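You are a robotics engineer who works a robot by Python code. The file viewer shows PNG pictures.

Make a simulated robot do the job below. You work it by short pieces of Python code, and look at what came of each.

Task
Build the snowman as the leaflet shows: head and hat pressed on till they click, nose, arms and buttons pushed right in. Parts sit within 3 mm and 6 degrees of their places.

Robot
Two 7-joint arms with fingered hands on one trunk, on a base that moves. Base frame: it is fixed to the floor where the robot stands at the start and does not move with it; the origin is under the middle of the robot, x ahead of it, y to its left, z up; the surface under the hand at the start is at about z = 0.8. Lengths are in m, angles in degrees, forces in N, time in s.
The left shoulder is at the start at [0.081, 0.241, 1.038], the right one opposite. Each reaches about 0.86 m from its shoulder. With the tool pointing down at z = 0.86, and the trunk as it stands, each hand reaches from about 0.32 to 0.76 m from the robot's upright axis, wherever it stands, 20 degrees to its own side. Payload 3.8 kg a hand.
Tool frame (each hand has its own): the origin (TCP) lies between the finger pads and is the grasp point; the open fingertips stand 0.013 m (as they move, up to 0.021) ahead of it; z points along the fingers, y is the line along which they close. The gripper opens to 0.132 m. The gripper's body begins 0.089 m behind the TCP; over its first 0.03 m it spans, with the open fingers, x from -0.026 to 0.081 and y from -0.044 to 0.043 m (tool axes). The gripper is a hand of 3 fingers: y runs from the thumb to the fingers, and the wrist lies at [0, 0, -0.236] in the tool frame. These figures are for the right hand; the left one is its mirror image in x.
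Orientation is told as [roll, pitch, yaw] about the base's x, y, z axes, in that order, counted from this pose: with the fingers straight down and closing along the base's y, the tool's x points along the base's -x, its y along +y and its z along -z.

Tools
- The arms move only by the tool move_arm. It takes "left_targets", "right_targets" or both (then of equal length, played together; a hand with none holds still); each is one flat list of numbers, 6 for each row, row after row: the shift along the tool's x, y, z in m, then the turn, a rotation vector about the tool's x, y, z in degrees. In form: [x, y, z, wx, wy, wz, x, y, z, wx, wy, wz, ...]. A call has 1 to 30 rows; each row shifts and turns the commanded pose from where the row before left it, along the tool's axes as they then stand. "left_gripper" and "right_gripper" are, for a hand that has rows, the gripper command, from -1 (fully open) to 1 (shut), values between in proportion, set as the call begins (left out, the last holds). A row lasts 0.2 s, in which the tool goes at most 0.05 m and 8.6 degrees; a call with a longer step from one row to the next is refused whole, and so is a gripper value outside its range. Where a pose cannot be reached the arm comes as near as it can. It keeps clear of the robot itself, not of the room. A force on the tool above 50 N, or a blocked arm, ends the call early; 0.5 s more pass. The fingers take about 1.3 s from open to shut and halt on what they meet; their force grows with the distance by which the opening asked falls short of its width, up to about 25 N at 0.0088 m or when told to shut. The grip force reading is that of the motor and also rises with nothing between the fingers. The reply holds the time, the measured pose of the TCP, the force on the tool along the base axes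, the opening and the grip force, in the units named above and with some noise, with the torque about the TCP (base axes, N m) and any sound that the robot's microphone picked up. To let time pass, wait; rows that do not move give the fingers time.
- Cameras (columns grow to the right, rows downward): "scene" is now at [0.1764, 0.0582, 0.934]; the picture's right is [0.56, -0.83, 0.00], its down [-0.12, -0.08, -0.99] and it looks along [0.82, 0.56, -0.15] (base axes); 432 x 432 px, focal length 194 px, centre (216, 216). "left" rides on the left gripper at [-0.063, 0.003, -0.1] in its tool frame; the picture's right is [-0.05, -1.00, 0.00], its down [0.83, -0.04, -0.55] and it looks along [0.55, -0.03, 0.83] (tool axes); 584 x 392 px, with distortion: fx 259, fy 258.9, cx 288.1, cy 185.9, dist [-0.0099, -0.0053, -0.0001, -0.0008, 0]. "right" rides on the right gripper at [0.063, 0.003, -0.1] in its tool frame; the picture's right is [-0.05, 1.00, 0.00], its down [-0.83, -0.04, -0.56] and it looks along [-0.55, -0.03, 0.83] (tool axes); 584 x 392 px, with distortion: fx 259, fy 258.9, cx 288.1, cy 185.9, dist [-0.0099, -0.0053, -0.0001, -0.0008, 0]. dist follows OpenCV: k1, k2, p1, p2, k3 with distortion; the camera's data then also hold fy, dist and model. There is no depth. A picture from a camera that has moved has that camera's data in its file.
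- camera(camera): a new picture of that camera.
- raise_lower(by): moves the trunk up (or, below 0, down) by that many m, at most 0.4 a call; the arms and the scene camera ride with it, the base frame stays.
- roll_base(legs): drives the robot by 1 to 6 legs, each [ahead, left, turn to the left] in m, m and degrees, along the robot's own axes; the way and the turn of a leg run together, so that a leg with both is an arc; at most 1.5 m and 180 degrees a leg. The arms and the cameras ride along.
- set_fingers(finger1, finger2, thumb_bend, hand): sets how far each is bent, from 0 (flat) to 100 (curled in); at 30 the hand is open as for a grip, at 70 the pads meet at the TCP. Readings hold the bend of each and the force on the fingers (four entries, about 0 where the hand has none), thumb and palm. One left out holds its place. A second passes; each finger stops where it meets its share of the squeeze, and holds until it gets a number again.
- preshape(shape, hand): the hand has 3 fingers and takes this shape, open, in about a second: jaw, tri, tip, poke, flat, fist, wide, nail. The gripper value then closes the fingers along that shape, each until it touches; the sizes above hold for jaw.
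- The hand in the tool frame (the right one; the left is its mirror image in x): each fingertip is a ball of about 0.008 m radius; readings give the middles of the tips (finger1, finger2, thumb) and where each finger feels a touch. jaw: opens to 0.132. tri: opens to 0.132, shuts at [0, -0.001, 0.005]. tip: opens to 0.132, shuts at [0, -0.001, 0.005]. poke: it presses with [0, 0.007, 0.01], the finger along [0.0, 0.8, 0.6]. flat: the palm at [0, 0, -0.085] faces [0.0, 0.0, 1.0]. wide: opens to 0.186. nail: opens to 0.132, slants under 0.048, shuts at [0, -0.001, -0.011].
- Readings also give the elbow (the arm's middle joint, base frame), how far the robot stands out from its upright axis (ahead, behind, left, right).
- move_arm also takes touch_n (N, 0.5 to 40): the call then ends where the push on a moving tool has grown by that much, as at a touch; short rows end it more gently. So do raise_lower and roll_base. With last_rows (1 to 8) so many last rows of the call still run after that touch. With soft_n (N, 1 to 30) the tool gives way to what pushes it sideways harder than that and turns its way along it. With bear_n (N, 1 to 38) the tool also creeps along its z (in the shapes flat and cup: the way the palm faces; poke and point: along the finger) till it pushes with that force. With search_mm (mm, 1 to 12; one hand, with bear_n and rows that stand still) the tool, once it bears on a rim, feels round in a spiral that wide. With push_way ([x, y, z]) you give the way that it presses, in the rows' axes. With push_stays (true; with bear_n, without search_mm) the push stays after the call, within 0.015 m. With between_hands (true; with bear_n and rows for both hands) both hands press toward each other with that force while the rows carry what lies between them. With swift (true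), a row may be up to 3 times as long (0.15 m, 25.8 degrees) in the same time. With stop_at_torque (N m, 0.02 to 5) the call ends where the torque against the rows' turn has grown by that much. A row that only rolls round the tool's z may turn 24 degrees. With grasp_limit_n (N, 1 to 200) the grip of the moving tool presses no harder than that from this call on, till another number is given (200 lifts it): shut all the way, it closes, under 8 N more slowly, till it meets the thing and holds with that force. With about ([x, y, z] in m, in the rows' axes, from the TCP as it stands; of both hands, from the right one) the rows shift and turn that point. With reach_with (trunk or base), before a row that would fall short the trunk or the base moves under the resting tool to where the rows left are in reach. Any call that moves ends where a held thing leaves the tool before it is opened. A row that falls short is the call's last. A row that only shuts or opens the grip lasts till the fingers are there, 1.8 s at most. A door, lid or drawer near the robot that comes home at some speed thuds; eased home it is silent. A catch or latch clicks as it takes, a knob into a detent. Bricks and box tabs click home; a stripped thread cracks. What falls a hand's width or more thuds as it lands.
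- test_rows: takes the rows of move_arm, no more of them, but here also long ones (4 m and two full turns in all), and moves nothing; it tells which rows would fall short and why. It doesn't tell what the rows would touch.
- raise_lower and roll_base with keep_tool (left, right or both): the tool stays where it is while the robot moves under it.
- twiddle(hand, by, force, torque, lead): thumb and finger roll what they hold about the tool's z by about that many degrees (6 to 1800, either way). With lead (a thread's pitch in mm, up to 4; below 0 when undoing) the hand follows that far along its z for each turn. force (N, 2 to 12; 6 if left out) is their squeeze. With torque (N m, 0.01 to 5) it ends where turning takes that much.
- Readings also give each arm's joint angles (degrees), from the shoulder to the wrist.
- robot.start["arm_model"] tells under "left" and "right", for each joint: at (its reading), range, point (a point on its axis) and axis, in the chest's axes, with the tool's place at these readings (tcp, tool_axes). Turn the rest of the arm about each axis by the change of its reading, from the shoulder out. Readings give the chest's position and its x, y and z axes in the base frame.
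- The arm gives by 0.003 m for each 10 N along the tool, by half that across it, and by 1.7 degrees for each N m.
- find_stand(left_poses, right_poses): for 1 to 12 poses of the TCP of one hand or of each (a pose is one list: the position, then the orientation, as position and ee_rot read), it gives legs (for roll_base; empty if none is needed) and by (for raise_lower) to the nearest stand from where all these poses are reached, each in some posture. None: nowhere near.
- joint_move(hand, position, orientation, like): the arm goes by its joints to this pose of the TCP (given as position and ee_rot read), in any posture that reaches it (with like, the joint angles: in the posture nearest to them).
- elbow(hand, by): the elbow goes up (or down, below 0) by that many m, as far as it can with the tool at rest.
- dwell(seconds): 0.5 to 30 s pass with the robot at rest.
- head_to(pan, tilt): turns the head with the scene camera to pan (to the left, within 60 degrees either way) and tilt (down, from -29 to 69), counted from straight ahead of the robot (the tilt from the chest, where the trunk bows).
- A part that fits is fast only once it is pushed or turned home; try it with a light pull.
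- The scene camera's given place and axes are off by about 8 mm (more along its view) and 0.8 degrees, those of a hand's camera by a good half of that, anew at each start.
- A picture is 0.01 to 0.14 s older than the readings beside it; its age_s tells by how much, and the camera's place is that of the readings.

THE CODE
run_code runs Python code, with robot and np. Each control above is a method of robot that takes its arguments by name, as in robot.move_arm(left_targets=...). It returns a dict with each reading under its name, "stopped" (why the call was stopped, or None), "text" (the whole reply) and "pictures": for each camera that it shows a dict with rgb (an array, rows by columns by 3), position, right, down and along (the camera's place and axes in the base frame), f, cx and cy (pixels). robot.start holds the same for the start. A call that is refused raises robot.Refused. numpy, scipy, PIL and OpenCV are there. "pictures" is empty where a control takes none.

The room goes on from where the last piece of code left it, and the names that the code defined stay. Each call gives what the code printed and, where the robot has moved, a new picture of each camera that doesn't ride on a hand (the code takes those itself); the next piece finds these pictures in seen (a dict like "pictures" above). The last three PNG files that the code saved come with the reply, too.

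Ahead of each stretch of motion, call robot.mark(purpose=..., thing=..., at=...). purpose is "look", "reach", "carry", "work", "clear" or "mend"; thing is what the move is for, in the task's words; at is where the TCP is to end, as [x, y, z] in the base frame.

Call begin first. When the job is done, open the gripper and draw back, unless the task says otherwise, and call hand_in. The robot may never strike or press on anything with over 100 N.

Request:
begin()

```text
The code runs in /workdir/runs/start0.
time: 0.0
left_position: [0.3245, 0.3617, 1.172]
left_ee_rot: [0.0, 0.0, 0.0]
left_ft_force: [0.5, 0.3, -0.5]
left_wrist_torque: [0.02, -0.02, -0.01]
left_grip_width: 0.132
left_grip_force: 0.1
left_shape: jaw
left_bend: [30.0, 30.0, 30.0]
left_finger forces: [0.1, 0.0, 0.1, 0.0, 0.0, 0.0]
left_fingertips: [[-0.0118, 0.075, 0.0042], [0.0112, 0.0741, 0.005], [0.0004, -0.0743, 0.004]]
left_joint angles: [50.7, 134.6, 14.4, 96.2, -39.7, 115.2, -60.0]
left_elbow: [0.0887, 0.4758, 1.2636]
right_position: [0.3707, 0.0254, 1.1559]
right_ee_rot: [0.0, 0.0, 0.0]
right_ft_force: [-0.2, 0.3, -0.3]
right_wrist_torque: [0.01, 0.03, 0.01]
right_grip_width: 0.1319
right_grip_force: 0.2
right_shape: jaw
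right_bend: [30.0, 30.0, 30.0]
right_finger forces: [0.0, 0.1, 0.1, 0.0, 0.1, 0.0]
right_fingertips: [[0.0124, 0.0736, 0.0046], [-0.0117, 0.0743, 0.0049], [-0.0007, -0.0746, 0.0043]]
right_joint angles: [149.9, 38.2, -59.2, 83.9, 123.3, -115.2, 2.3]
right_elbow: [0.3548, -0.2405, 1.2502]
trunk travel left (down, up): [-0.35, 0.132]
robot x, y, heading: [0.0004, 0.0008, 0.3]
stands out: [0.44, 0.28, 0.554, 0.307]
chest position: [0.0471, 0.0004, 1.0502]
chest axes: [[0.874, 0.0, -0.4859], [0.0, 1.0, 0.0], [0.4859, 0.0, 0.874]]
head pan, tilt: [34.4, 8.5]
at 0 s; pictures: scene
```

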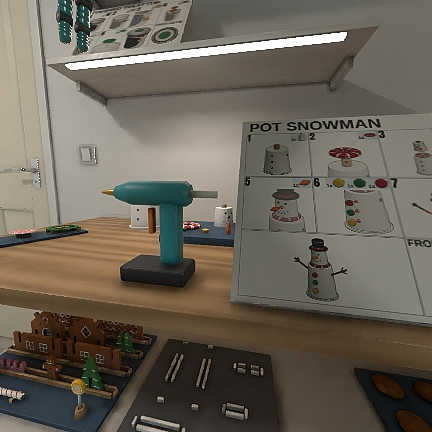

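```python
from PIL import Image
import cv2, json
print(robot.start.keys())
print({k:v for k,v in robot.start['pictures']['scene'].items() if k!='rgb'})
def save(p,name,scale=2,crop=None):
    im=Image.fromarray(p['rgb'])
    if crop: im=im.crop(crop)
    im=im.resize((int(im.width*scale),int(im.height*scale)),Image.LANCZOS)
    im.save(name)
P={}
for c in ['scene','left','right']:
    r=robot.camera(camera=c)
    P[c]=r['pictures'][c]
    print(c,{k:v for k,v in P[c].items() if k!='rgb'})
    save(P[c],c+'.png',2.3 if c=='scene' else 2)
print(robot.start['arm_model'])
```

```text
dict_keys(['stopped', 'text', 'time', 'left_position', 'left_ee_rot', 'left_ft_force', 'left_wrist_torque', 'left_grip_width', 'left_grip_force', 'left_shape', 'left_bend', 'left_finger forces', 'left_fingertips', 'left_joint angles', 'left_elbow', 'right_position', 'right_ee_rot', 'right_ft_force', 'right_wrist_torque', 'right_grip_width', 'right_grip_force', 'right_shape', 'right_bend', 'right_finger forces', 'right_fingertips', 'right_joint angles', 'right_elbow', 'trunk travel left (down, up)', 'robot x, y, heading', 'stands out', 'chest position', 'chest axes', 'head pan, tilt', 'pictures', 'arm_model'])
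{'position': array([0.1764, 0.0582, 0.934 ]), 'right': array([ 0.5648, -0.8252,  0.    ]), 'down': array([-0.1216, -0.0832, -0.9891]), 'along': array([ 0.8162,  0.5586, -0.1474]), 'f': 193.9, 'cx': 216.0, 'cy': 216.0, 'age_s': 0.044}
scene {'position': array([0.1764, 0.0582, 0.934 ]), 'right': array([ 0.5648, -0.8252,  0.    ]), 'down': array([-0.1216, -0.0832, -0.9891]), 'along': array([ 0.8162,  0.5586, -0.1474]), 'f': 193.9, 'cx': 216.0, 'cy': 216.0, 'age_s': 0.044}
left {'position': array([0.3857, 0.3648, 1.2737]), 'right': array([ 0.0506, -0.9987, -0.001 ]), 'down': array([-0.8307, -0.0426,  0.5551]), 'along': array([-0.5544, -0.0273, -0.8318]), 'f': 259.0, 'cx': 288.1, 'cy': 185.9, 'fy': 258.9, 'dist': array([-0.0099, -0.0053, -0.0001, -0.0008,  0.    ]), 'model': 'radial', 'age_s': 0.022}
right {'position': array([0.3077, 0.0274, 1.2558]), 'right': array([ 5.240e-02,  9.986e-01, -2.000e-04]), 'down': array([ 0.8308, -0.0434,  0.5549]), 'along': array([ 0.5542, -0.0291, -0.8319]), 'f': 259.0, 'cx': 288.1, 'cy': 185.9, 'fy': 258.9, 'dist': array([-0.0099, -0.0053, -0.0001, -0.0008,  0.    ]), 'model': 'radial', 'age_s': 0.029}
{'left': {'at': [50.69, 134.65, 14.44, 96.19, -39.69, 115.16, -59.98], 'range': [[-66.0, 170.0], [-23.0, 147.0], [-147.0, 147.0], [2.0, 144.0], [-164.0, 164.0], [-115.0, 115.0], [-172.0, 172.0]], 'point': [[0.02, 0.1739, 0.0], [0.0358, 0.2407, 0.0071], [0.0013, 0.3143, 0.0595], [-0.0662, 0.4751, 0.2058], [-0.0297, 0.4532, 0.296], [0.0671, 0.3616, 0.4483], [0.0938, 0.3616, 0.4002]], 'axis': [[0.0, -0.9553, -0.2955], [0.6335, -0.2287, 0.7392], [0.3568, -0.7614, -0.5413], [0.8229, 0.5305, -0.2038], [-0.4782, 0.4527, -0.7526], [0.4371, 0.8659, 0.2431], [-0.4862, 0.0001, 0.8739]], 'slides': [False, False, False, False, False, False, False], 'tcp':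 [0.182, 0.3616, 0.2418], 'tool_axes': [[-0.8739, -0.0002, -0.4862], [-0.0001, 1.0, -0.0002], [0.4862, -0.0001, -0.8739]]}, 'right': {'at': [149.87, 38.18, -59.16, 83.93, 123.29, -115.16, 2.26], 'range': [[-66.0, 170.0], [-23.0, 147.0], [-147.0, 147.0], [2.0, 144.0], [-164.0, 164.0], [-115.0, 115.0], [-172.0, 172.0]], 'point': [[0.02, -0.1739, 0.0], [0.0302, -0.2317, 0.0363], [0.0756, -0.2417, 0.1212], [0.1728, -0.2378, 0.327], [0.1648, -0.1576, 0.3857], [0.1167, 0.0254, 0.4574], [0.1435, 0.0254, 0.4093]], 'axis': [[0.0, -0.9553, 0.2955], [0.8649, -0.1483, -0.4796], [0.4687, -0.1035, 0.8773], [-0.8348, -0.3768, 0.4015], [-0.2378, 0.9044, 0.3544], [0.8733, 0.0393, 0.4856], [0.4859, 0.0001, -0.874]], 'slides': [False, False, False, False, False, False, False], 'tcp': [0.2316, 0.0254, 0.2508], 'tool_axes': [[-0.874, 0.0, -0.4859], [0.0, 1.0, 0.0001], [0.4859, 0.0001, -0.874]]}}
at 0 s; pictures: scene.png, left.png, right.png
```

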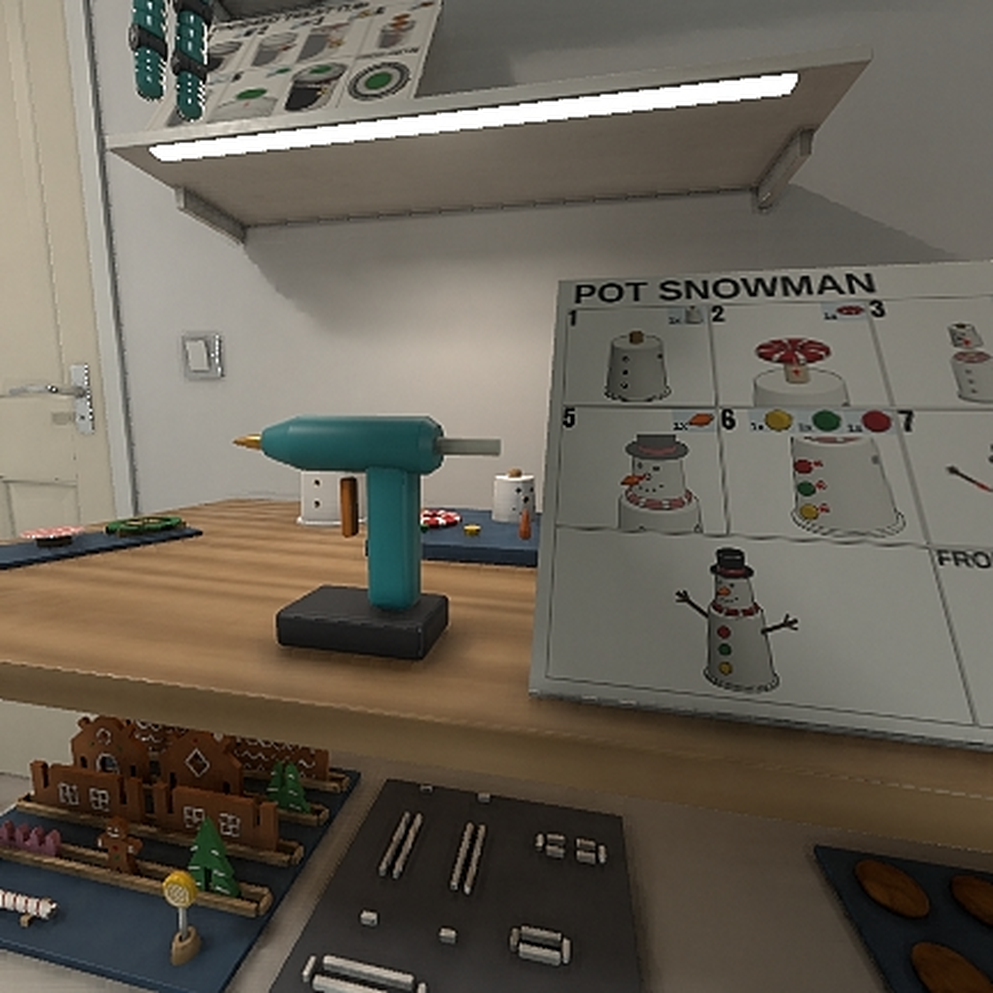

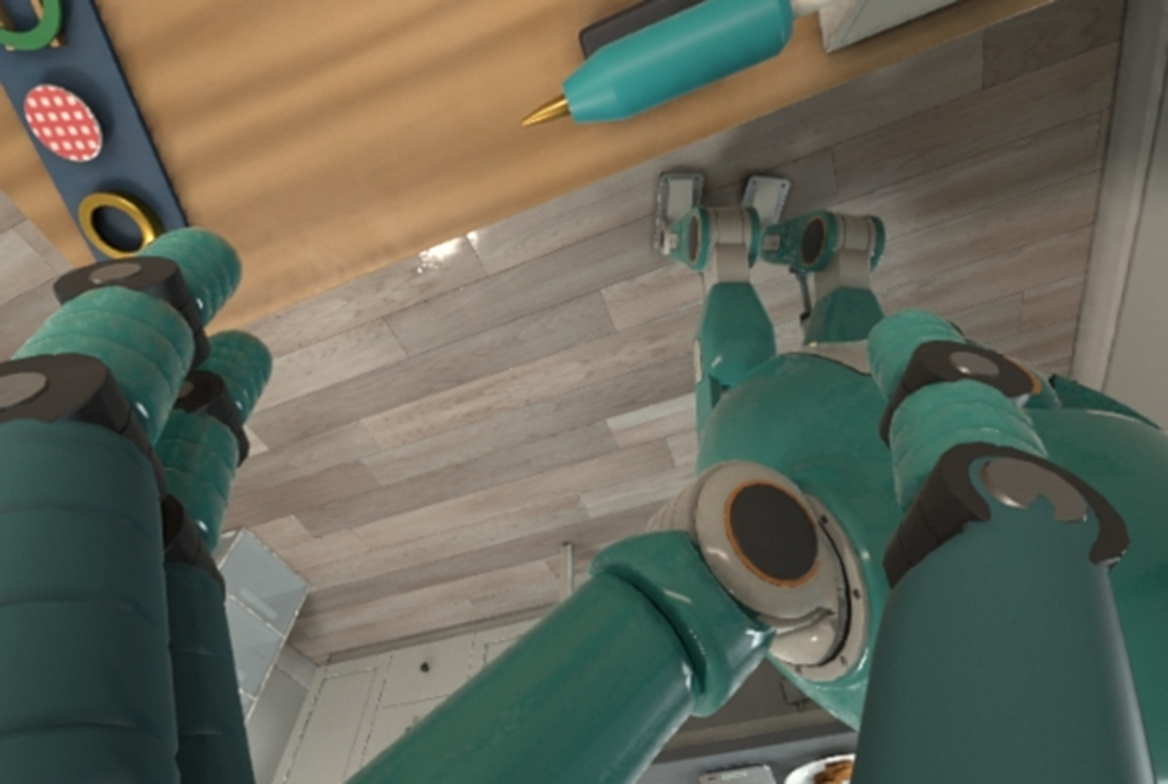

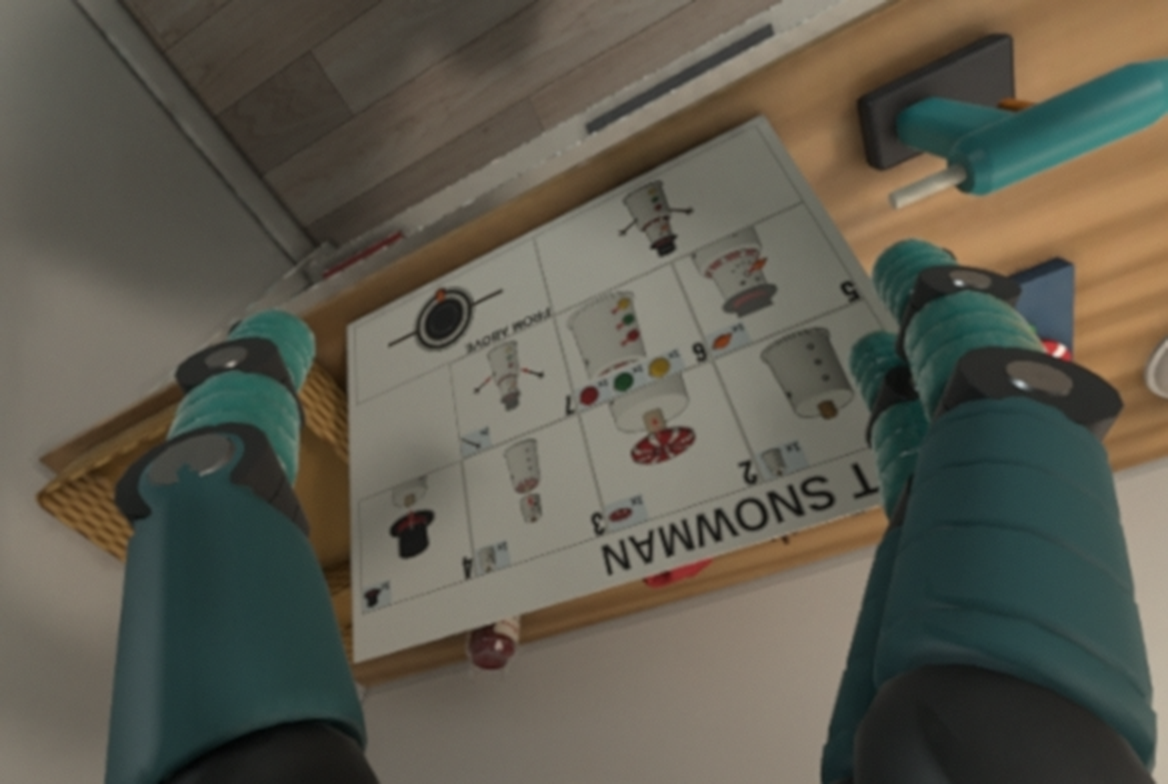

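```python
robot.mark(purpose="look",thing="the leaflet",at=[0.3707,0.0254,1.1559])
r=robot.head_to(pan=-5,tilt=5)
print(r['text'])
r=robot.camera(camera='scene'); p=r['pictures']['scene']; P['s1']=p
print({k:v for k,v in p.items() if k!='rgb'})
save(p,'scene.png',2.5)
```

```text
time: 1.5
left_position: [0.3246, 0.3617, 1.172]
left_ee_rot: [0.0, 0.0, 0.0]
left_ft_force: [0.3, 0.1, -0.7]
left_wrist_torque: [0.0, -0.05, -0.01]
left_grip_width: 0.132
left_grip_force: 0.2
left_shape: jaw
left_bend: [30.0, 30.0, 30.0]
left_finger forces: [0.1, 0.0, 0.0, 0.0, 0.0, 0.0]
left_fingertips: [[-0.0118, 0.075, 0.0042], [0.0112, 0.0741, 0.005], [0.0004, -0.0743, 0.004]]
left_joint angles: [50.7, 134.6, 14.4, 96.2, -39.7, 115.2, -60.0]
left_elbow: [0.0887, 0.4758, 1.2636]
right_position: [0.3707, 0.0254, 1.1559]
right_ee_rot: [0.0, 0.0, 0.0]
right_ft_force: [0.5, -0.2, 0.0]
right_wrist_torque: [0.0, 0.01, 0.0]
right_grip_width: 0.1319
right_grip_force: 0.1
right_shape: jaw
right_bend: [30.0, 30.0, 30.0]
right_finger forces: [0.1, 0.1, 0.0, 0.0, 0.0, 0.1]
right_fingertips: [[0.0124, 0.0736, 0.0046], [-0.0117, 0.0743, 0.0049], [-0.0007, -0.0746, 0.0043]]
right_joint angles: [149.9, 38.2, -59.2, 83.9, 123.3, -115.2, 2.3]
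right_elbow: [0.3548, -0.2405, 1.2502]
trunk travel left (down, up): [-0.35, 0.132]
robot x, y, heading: [0.0004, 0.0008, 0.3]
stands out: [0.44, 0.28, 0.554, 0.307]
chest position: [0.0471, 0.0004, 1.0502]
chest axes: [[0.874, 0.0, -0.4859], [0.0, 1.0, 0.0], [0.4859, 0.0, 0.874]]
head pan, tilt: [-5.0, 5.0]
{'position': array([ 0.1933, -0.0089,  0.9401]), 'right': array([-0.0869, -0.9962,  0.    ]), 'down': array([-0.0873,  0.0076, -0.9962]), 'along': array([ 0.9924, -0.0866, -0.0876]), 'f': 193.9, 'cx': 216.0, 'cy': 216.0, 'age_s': 0.044}
at 1 s; pictures: scene, scene.png
```

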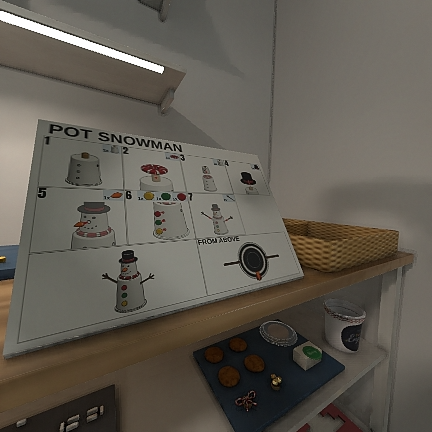

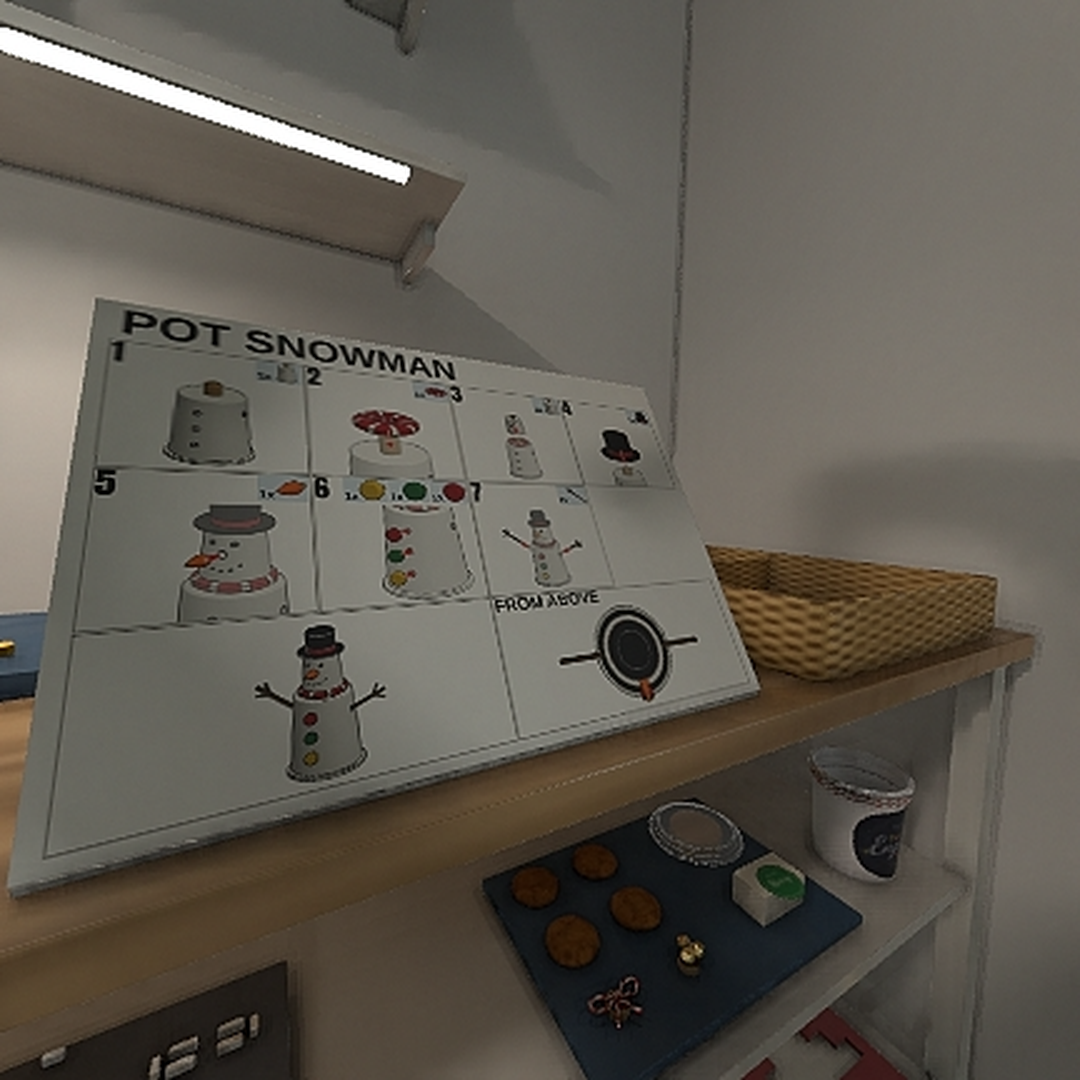

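```python
def grab(c,n=6):
    ps=[robot.camera(camera=c)['pictures'][c] for i in range(n)]
    p=dict(ps[-1]); p['rgb']=np.mean([q['rgb'].astype(float) for q in ps],0).round().astype(np.uint8)
    return p
P['s1']=grab('scene'); P['r0']=grab('right'); P['l0']=grab('left')
src=np.float32([[96,298],[644,388],[760,693],[10,892]])/2.5
W,H=1600,1100
M=cv2.getPerspectiveTransform(src,np.float32([[0,0],[W,0],[W,H],[0,H]]))
Image.fromarray(cv2.warpPerspective(P['s1']['rgb'],M,(W,H),flags=cv2.INTER_CUBIC)).save('a.png')
src=np.float32([[920,490],[356,660],[348,324],[762,116]])/2
M=cv2.getPerspectiveTransform(src,np.float32([[0,0],[W,0],[W,H],[0,H]]))
Image.fromarray(cv2.warpPerspective(P['r0']['rgb'],M,(W,H),flags=cv2.INTER_CUBIC)).save('b.png')
save(P['scene'],'c.png',6,(90,160,250,260))
```

```text
at 1 s; pictures: a.png, b.png, c.png
```

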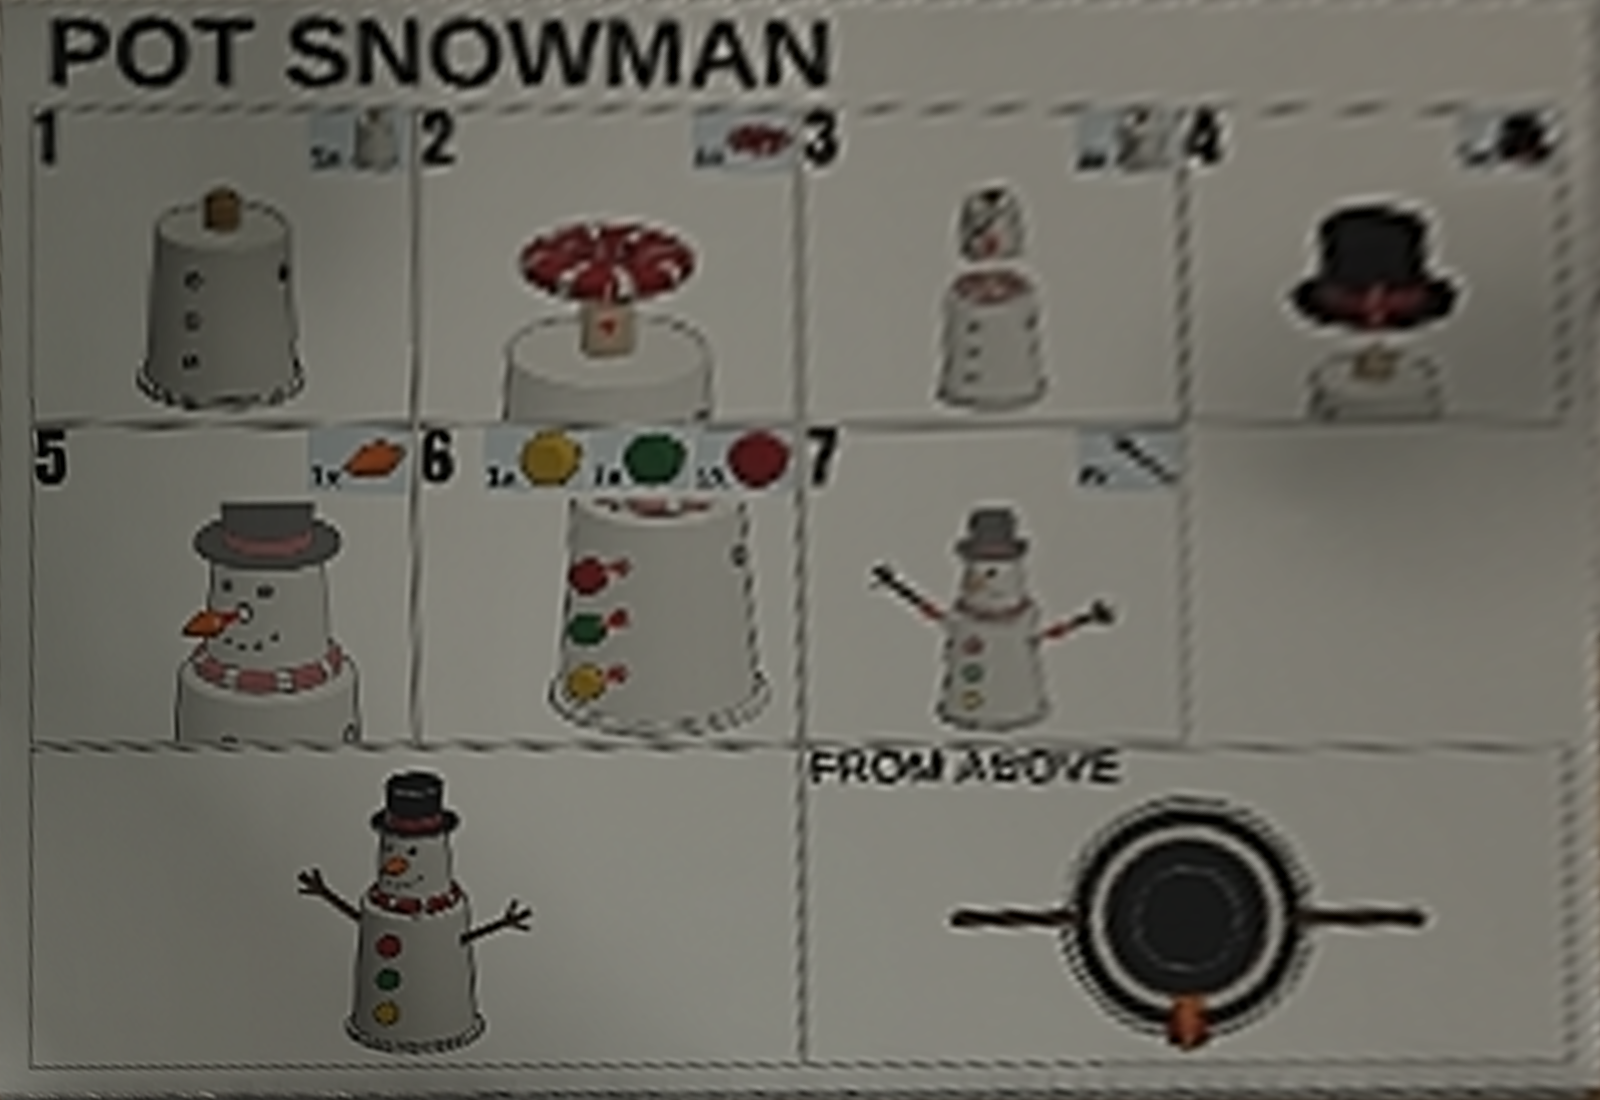

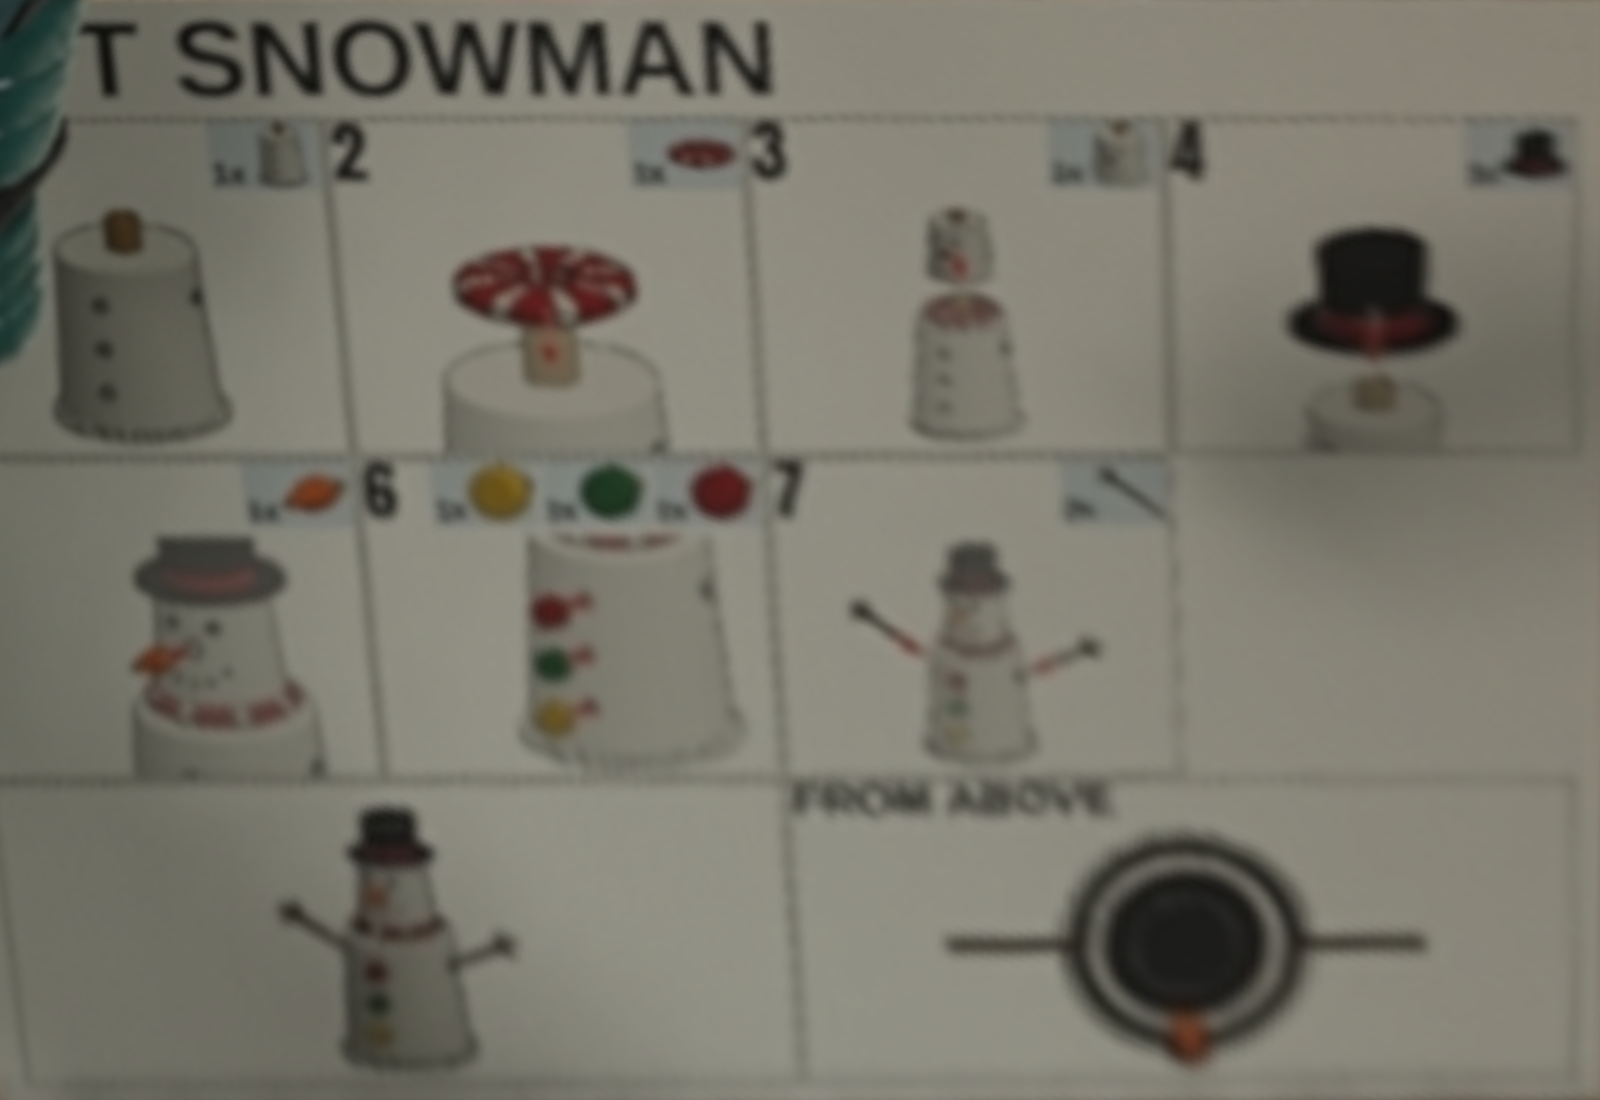

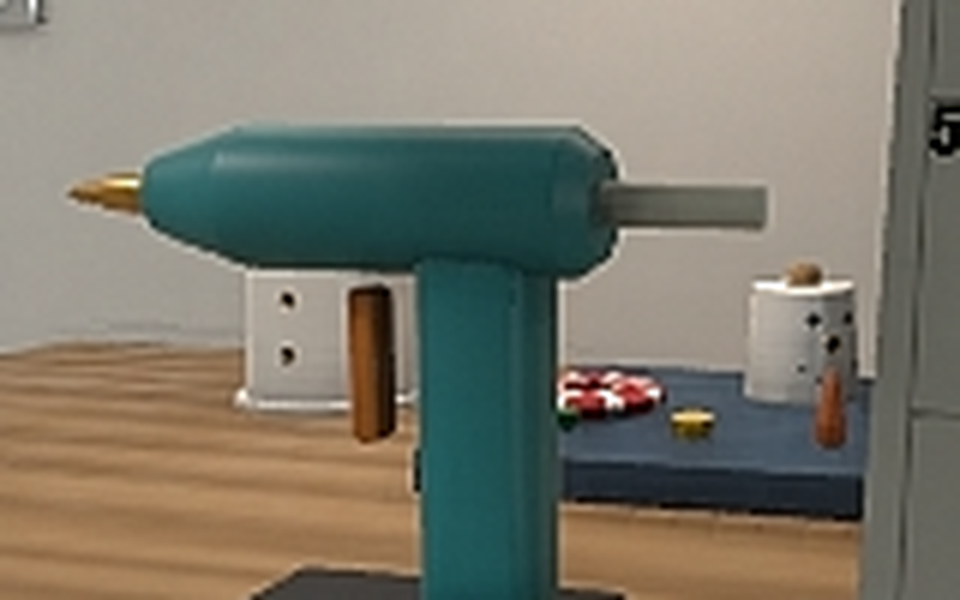

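```python
from scipy.spatial.transform import Rotation as Rot
np.set_printoptions(precision=4,suppress=True,linewidth=150)
def ray(p,u,v):
    if 'dist' in p:
        K=np.array([[p['f'],0,p['cx']],[0,p['fy'],p['cy']],[0,0,1]])
        x,y=cv2.undistortPoints(np.array([[[u,v]]],float),K,np.array(p['dist']))[0,0]
    else: x,y=(u-p['cx'])/p['f'],(v-p['cy'])/p['f']
    d=x*np.array(p['right'])+y*np.array(p['down'])+np.array(p['along'])
    return np.array(p['position']),d/np.linalg.norm(d)
def onz(p,u,v,z):
    o,d=ray(p,u,v); return o+d*(z-o[2])/d[2]
def proj(p,X):
    X=np.atleast_2d(X)-p['position']
    c=np.stack([X@p['right'],X@p['down'],X@p['along']],1)
    x,y=c[:,0]/c[:,2],c[:,1]/c[:,2]
    if 'dist' in p:
        k1,k2,p1,p2,k3=p['dist']; r2=x*x+y*y; s=1+k1*r2+k2*r2*r2
        x,y=x*s+2*p1*x*y+p2*(r2+2*x*x), y*s+p1*(r2+2*y*y)+2*p2*x*y
    return np.stack([p['cx']+p['f']*x,p['cy']+p.get('fy',p['f'])*y],1)
def tri(obs):
    A=np.zeros((3,3));b=np.zeros(3);rs=[]
    for p,u,v in obs:
        o,d=ray(p,u,v);M=np.eye(3)-np.outer(d,d);A+=M;b+=M@o;rs.append((o,M))
    X=np.linalg.solve(A,b)
    return X,[round(float(np.linalg.norm(M@(X-o))),4) for o,M in rs]
s0,s1,r0,l0=P['scene'],P['s1'],P['r0'],P['l0']
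print('leaflet BL',tri([(s0,530/2.3,695/2.3),(s1,10/2.5,892/2.5),(r0,762/2,116/2),(l0,826/2,52/2)]))
print('leaflet BR',tri([(s1,760/2.5,693/2.5),(r0,348/2,324/2)]))
print('leaflet TR',tri([(s1,644/2.5,388/2.5),(r0,356/2,660/2)]))
print('leaflet TL',tri([(s1,96/2.5,298/2.5),(s0,558/2.3,281/2.3)]))
print('gun tip',tri([(s0,234/2.3,442/2.3),(l0,522/2,124/2)]))
print('gun stick',tri([(s0,500/2.3,447/2.3),(r0,893/2,200/2)]))
print('pad corner',onz(r0,1072/2,260/2,0.82))
for z in [0.8,0.82]:
  print(z,'edge',onz(l0,230/2,330/2,z),onz(l0,1050/2,4/2,z),onz(r0,42/2,462/2,z),onz(r0,880/2,3/2,z), onz(s0,0,660/2.3,z), onz(s1,1035/2.5,635/2.5,z))
  print('back',onz(r0,360/2,690/2,z),onz(r0,1160/2,462/2,z))
  print('body',onz(r0,1150/2,370/2,z),onz(s0,90+300/6,160+410/6,z), 'head',onz(s0,90+800/6,160+405/6,z+.015))
  print('left mat',onz(l0,185/2,228/2,z),onz(l0,85/2,2/2,z))
```

```text
leaflet BL (array([0.3765, 0.171 , 0.7936]), [0.0045, 0.0014, 0.0039, 0.0062])
leaflet BR (array([ 0.5503, -0.2183,  0.7852]), [0.0023, 0.0023])
leaflet TR (array([ 0.696 , -0.1603,  1.0528]), [0.0006, 0.0006])
leaflet TL (array([0.5295, 0.2384, 1.0602]), [0.0032, 0.0032])
gun tip (array([0.3351, 0.3955, 0.9258]), [0.0005, 0.0005])
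gun stick (array([0.4097, 0.2195, 0.9247]), [0.0036, 0.0036])
pad corner [0.5008 0.4629 0.82  ]
0.8 edge [0.104  0.7142 0.8   ] [0.4235 0.0068 0.8   ] [ 0.7094 -0.6455  0.8   ] [0.3023 0.248  0.8   ] [0.2139 0.439  0.8   ] [ 0.6325 -0.555   0.8   ]
back [ 1.2838 -0.4159  0.8   ] [0.7824 0.7234 0.8   ]
body [0.6414 0.6312 0.8   ] [0.5505 0.6168 0.8   ] head [0.6559 0.3599 0.815 ]
left mat [0.2126 0.7221 0.8   ] [0.3874 0.7376 0.8   ]
0.82 edge [0.1159 0.6995 0.82  ] [0.4219 0.0219 0.82  ] [ 0.6918 -0.616   0.82  ] [0.3025 0.2383 0.82  ] [0.2083 0.3821 0.82  ] [ 0.5698 -0.477   0.82  ]
back [ 1.2409 -0.3964  0.82  ] [0.7616 0.6929 0.82  ]
body [0.6268 0.6047 0.82  ] [0.4946 0.5334 0.82  ] head [0.5753 0.3092 0.835 ]
left mat [0.2199 0.707  0.82  ] [0.3874 0.7218 0.82  ]
at 1 s; pictures: none, as the robot has not moved
```

```python
a=np.radians(24.0); U=np.array([np.cos(a),np.sin(a),0]); V=np.array([-np.sin(a),np.cos(a),0]); Z=np.array([0,0,1.])
T=np.stack([U,V,Z],1)
def uv(X): return np.array(X)@T
def xy(q): return T@np.array(q,float)
def onu(p,u,v,uu):
    o,d=ray(p,u,v); return o+d*(uu-o@U)/(d@U)
for n,(u,v) in dict(backL=(245,228),backR=(755,188),brR=(765,210)).items(): print(n,uv(onu(s0,u/2.3,v/2.3,1.02)))
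print(uv(onu(s1,398/2.5,262/2.5,1.02)))
zz=onu(s0,245/2.3,228/2.3,1.02)[2]
print('front',uv(onz(s0,108/2.3,150/2.3,zz)),uv(onz(s0,870/2.3,62/2.3,zz)),uv(onz(s1,465/2.5,182/2.5,zz)))
print(uv(tri([(s0,870/2.3,62/2.3),(s1,465/2.5,182/2.5)])[0]))
for z in [0.785,0.79]:
  print('edge',[uv(x) for x in (onz(l0,230/2,330/2,z),onz(l0,1050/2,4/2,z),onz(r0,42/2,462/2,z), onz(s0,0,660/2.3,z), onz(s1,1035/2.5,635/2.5,z))])
  print('body',uv(onz(r0,1150/2,370/2,z)),uv(onz(s0,90+300/6,160+410/6,z)))
print(robot.find_stand(right_poses=[list(xy([0.8,0.15,0.83]))+[0,0,24]],left_poses=[list(xy([0.85,0.36,0.9]))+[0,0,24]]))
```

```text
backL [1.02   0.6347 1.3251]
backR [ 1.02   -0.2829  1.3152]
brR [ 1.02   -0.3003  1.2815]
[ 1.02   -0.2877  1.3276]
front [0.7687 0.6459 1.3251] [ 0.7904 -0.3148  1.3251] [ 0.7687 -0.3117  1.3251]
[ 0.8108 -0.3264  1.3452]
edge [array([0.3819, 0.6239, 0.785 ]), array([ 0.3862, -0.1769,  0.785 ]), array([ 0.3886, -0.9039,  0.785 ]), array([0.3951, 0.3513, 0.785 ]), array([ 0.3712, -0.8368,  0.785 ])]
body [0.8608 0.3294 0.785 ] [0.8174 0.3797 0.785 ]
edge [array([0.3831, 0.6194, 0.79  ]), array([ 0.3873, -0.1733,  0.79  ]), array([ 0.3876, -0.8954,  0.79  ]), array([0.3881, 0.3389, 0.79  ]), array([ 0.3648, -0.8126,  0.79  ])]
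body [0.8548 0.3248 0.79  ] [0.7962 0.3663 0.79  ]
{'stopped': None, 'text': 'legs: [[0.15, 0.375, 0.0], [0.0, 0.0, 15.0]]\nby: 0.1', 'legs': [[0.15, 0.375, 0.0], [0.0, 0.0, 15.0]], 'by': 0.1, 'pictures': {}}
at 1 s; pictures: scene
```

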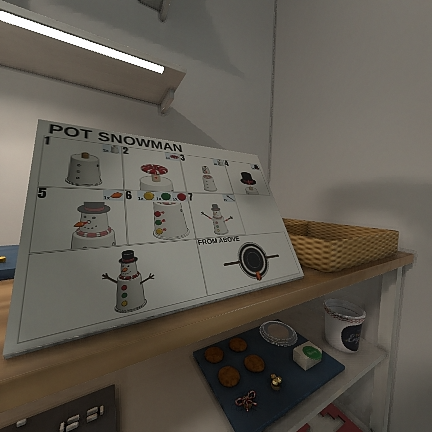

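```python
def short(r):
    for k in ['stopped','time','left_position','left_ee_rot','right_position','right_ee_rot','left_elbow','right_elbow','robot x, y, heading','stands out','chest position','chest axes','trunk travel left (down, up)']:
        print(k,r.get(k))
robot.mark(purpose="reach",thing="the snowman's parts",at=[0.325,0.50,1.286])
r=robot.raise_lower(by=0.13); short(r)
P['s2']=grab('scene',3); save(P['s2'],'a.png',2)
```

```text
stopped None
time 3.6
left_position [0.3251, 0.3625, 1.3]
left_ee_rot [0.1, 0.2, 0.1]
right_position [0.3747, 0.0268, 1.2833]
right_ee_rot [0.0, 0.0, 0.0]
left_elbow [0.0526, 0.4332, 1.4378]
right_elbow [0.3006, -0.2288, 1.3807]
robot x, y, heading [0.0006, 0.0008, 0.3]
stands out [0.417, 0.28, 0.509, 0.308]
chest position [-0.0129, -0.0002, 1.1812]
chest axes [[0.9903, -0.0001, -0.1392], [0.0001, 1.0, -0.0003], [0.1392, 0.0003, 0.9903]]
trunk travel left (down, up) [-0.48, 0.002]
at 4 s; pictures: scene, a.png
```

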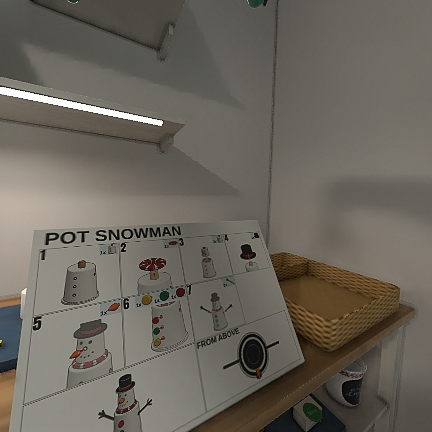

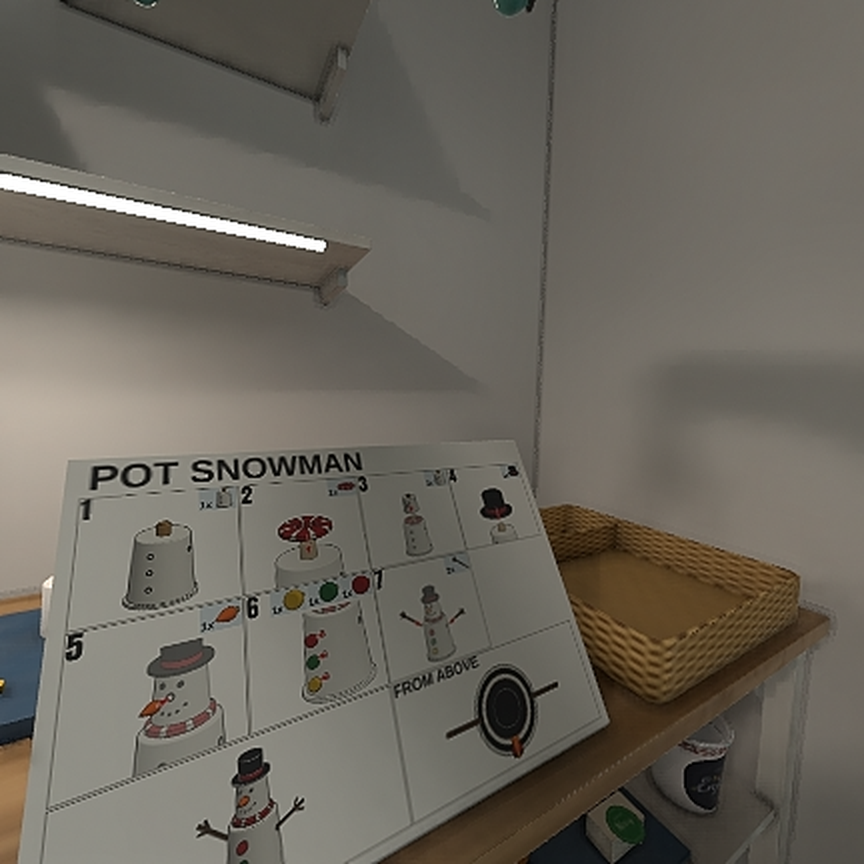

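```python
print({k:v for k,v in P['s2'].items() if k!='rgb'})
print('shelf corner',uv(tri([(s0,870/2.3,62/2.3),(s1,465/2.5,182/2.5),(P['s2'],370/2,247/2)])[0]))
robot.mark(purpose="reach",thing="the snowman's parts",at=[0.34,0.52,1.283])
r=robot.roll_base(legs=[[0.075,0.345,23.7]]); short(r)
r=robot.head_to(pan=-10,tilt=25)
P['s3']=grab('scene',5); save(P['s3'],'a.png',2.5)
P['r1']=grab('right',3); save(P['r1'],'b.png',2)
print({k:v for k,v in P['s3'].items() if k!='rgb'})
```

```text
{'position': array([ 0.2119, -0.0086,  1.1031]), 'right': array([-0.0871, -0.9962,  0.0004]), 'down': array([-0.0889,  0.0074, -0.996 ]), 'along': array([ 0.9922, -0.0868, -0.0893]), 'f': 193.9, 'cx': 216.0, 'cy': 216.0, 'age_s': 0.027}
shelf corner [ 0.812  -0.3257  1.3461]
stopped None
time 7.3
left_position [0.1582, 0.8078, 1.3016]
left_ee_rot [0.2, 0.0, 23.5]
right_position [0.3358, 0.5184, 1.2864]
right_ee_rot [0.0, 0.1, 23.4]
left_elbow [-0.121, 0.7679, 1.4363]
right_elbow [0.3697, 0.2606, 1.3835]
robot x, y, heading [0.0029, 0.3476, 23.4]
stands out [0.414, 0.28, 0.508, 0.309]
chest position [-0.0092, 0.3428, 1.1809]
chest axes [[0.9092, 0.3932, -0.1368], [-0.3969, 0.9179, 0.0006], [0.1258, 0.0537, 0.9906]]
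trunk travel left (down, up) [-0.478, 0.003]
{'position': array([0.2027, 0.416 , 1.0679]), 'right': array([ 0.2333, -0.9724,  0.    ]), 'down': array([-0.4095, -0.0983, -0.907 ]), 'along': array([ 0.882 ,  0.2116, -0.4211]), 'f': 193.9, 'cx': 216.0, 'cy': 216.0, 'age_s': 0.036}
at 9 s; pictures: scene, a.png, b.png
```

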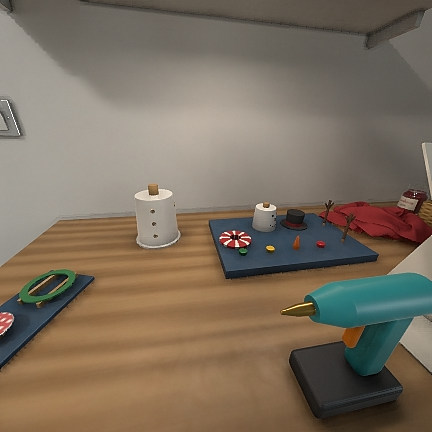

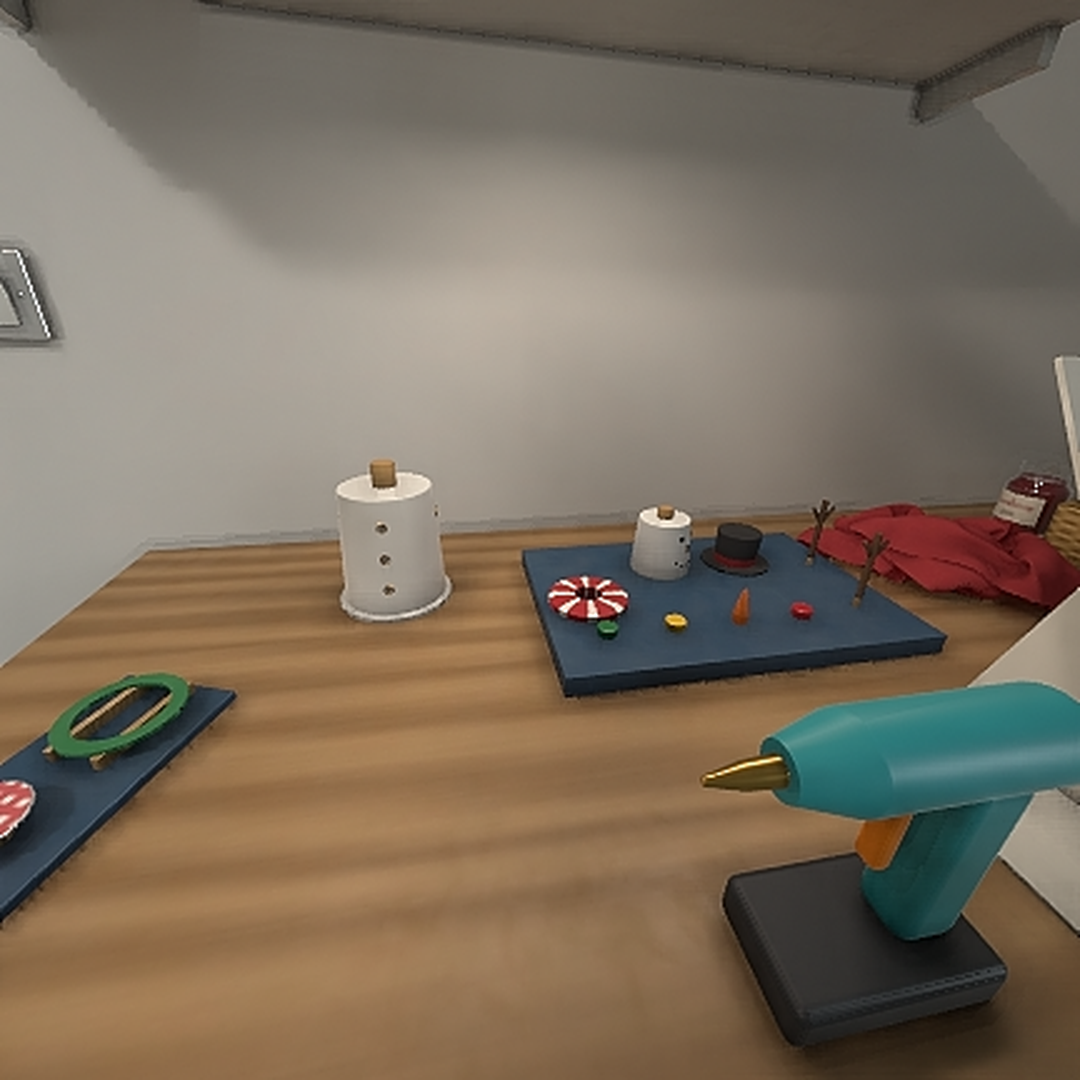

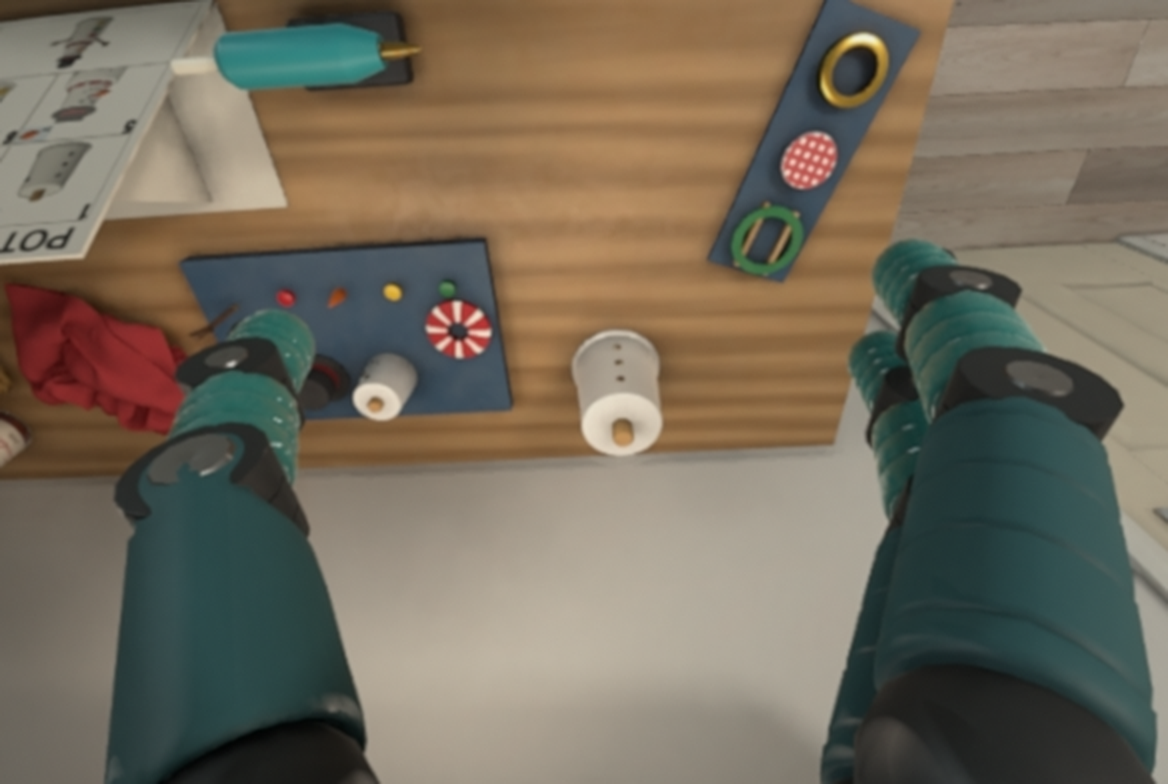

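```python
def zoom(p,name,box,s,step=10,pts=None):
    from PIL import ImageDraw
    im=Image.fromarray(p['rgb']).crop(box); im=im.resize((im.width*s,im.height*s),Image.BICUBIC)
    d=ImageDraw.Draw(im)
    for x in range((box[0]//step+1)*step,box[2],step):
        X=(x-box[0]+.5)*s; d.line([X,0,X,8],fill=(0,255,255)); d.text((X+2,8),str(x),fill=(0,255,255))
    for y in range((box[1]//step+1)*step,box[3],step):
        Y=(y-box[1]+.5)*s; d.line([0,Y,8,Y],fill=(0,255,255)); d.text((10,Y-5),str(y),fill=(0,255,255))
    if pts is not None:
        for x,y in pts:
            X=(x-box[0]+.5)*s;Y=(y-box[1]+.5)*s; d.ellipse([X-1.5,Y-1.5,X+1.5,Y+1.5],fill=(0,255,0))
    im.save(name)
s3,r1=P['s3'],P['r1']
zoom(s3,'a.png',(200,180,390,290),8)
zoom(s3,'b.png',(115,170,205,260),10)
zoom(r1,'c.png',(80,110,350,240),6)
```

```text
at 9 s; pictures: a.png, b.png, c.png
```

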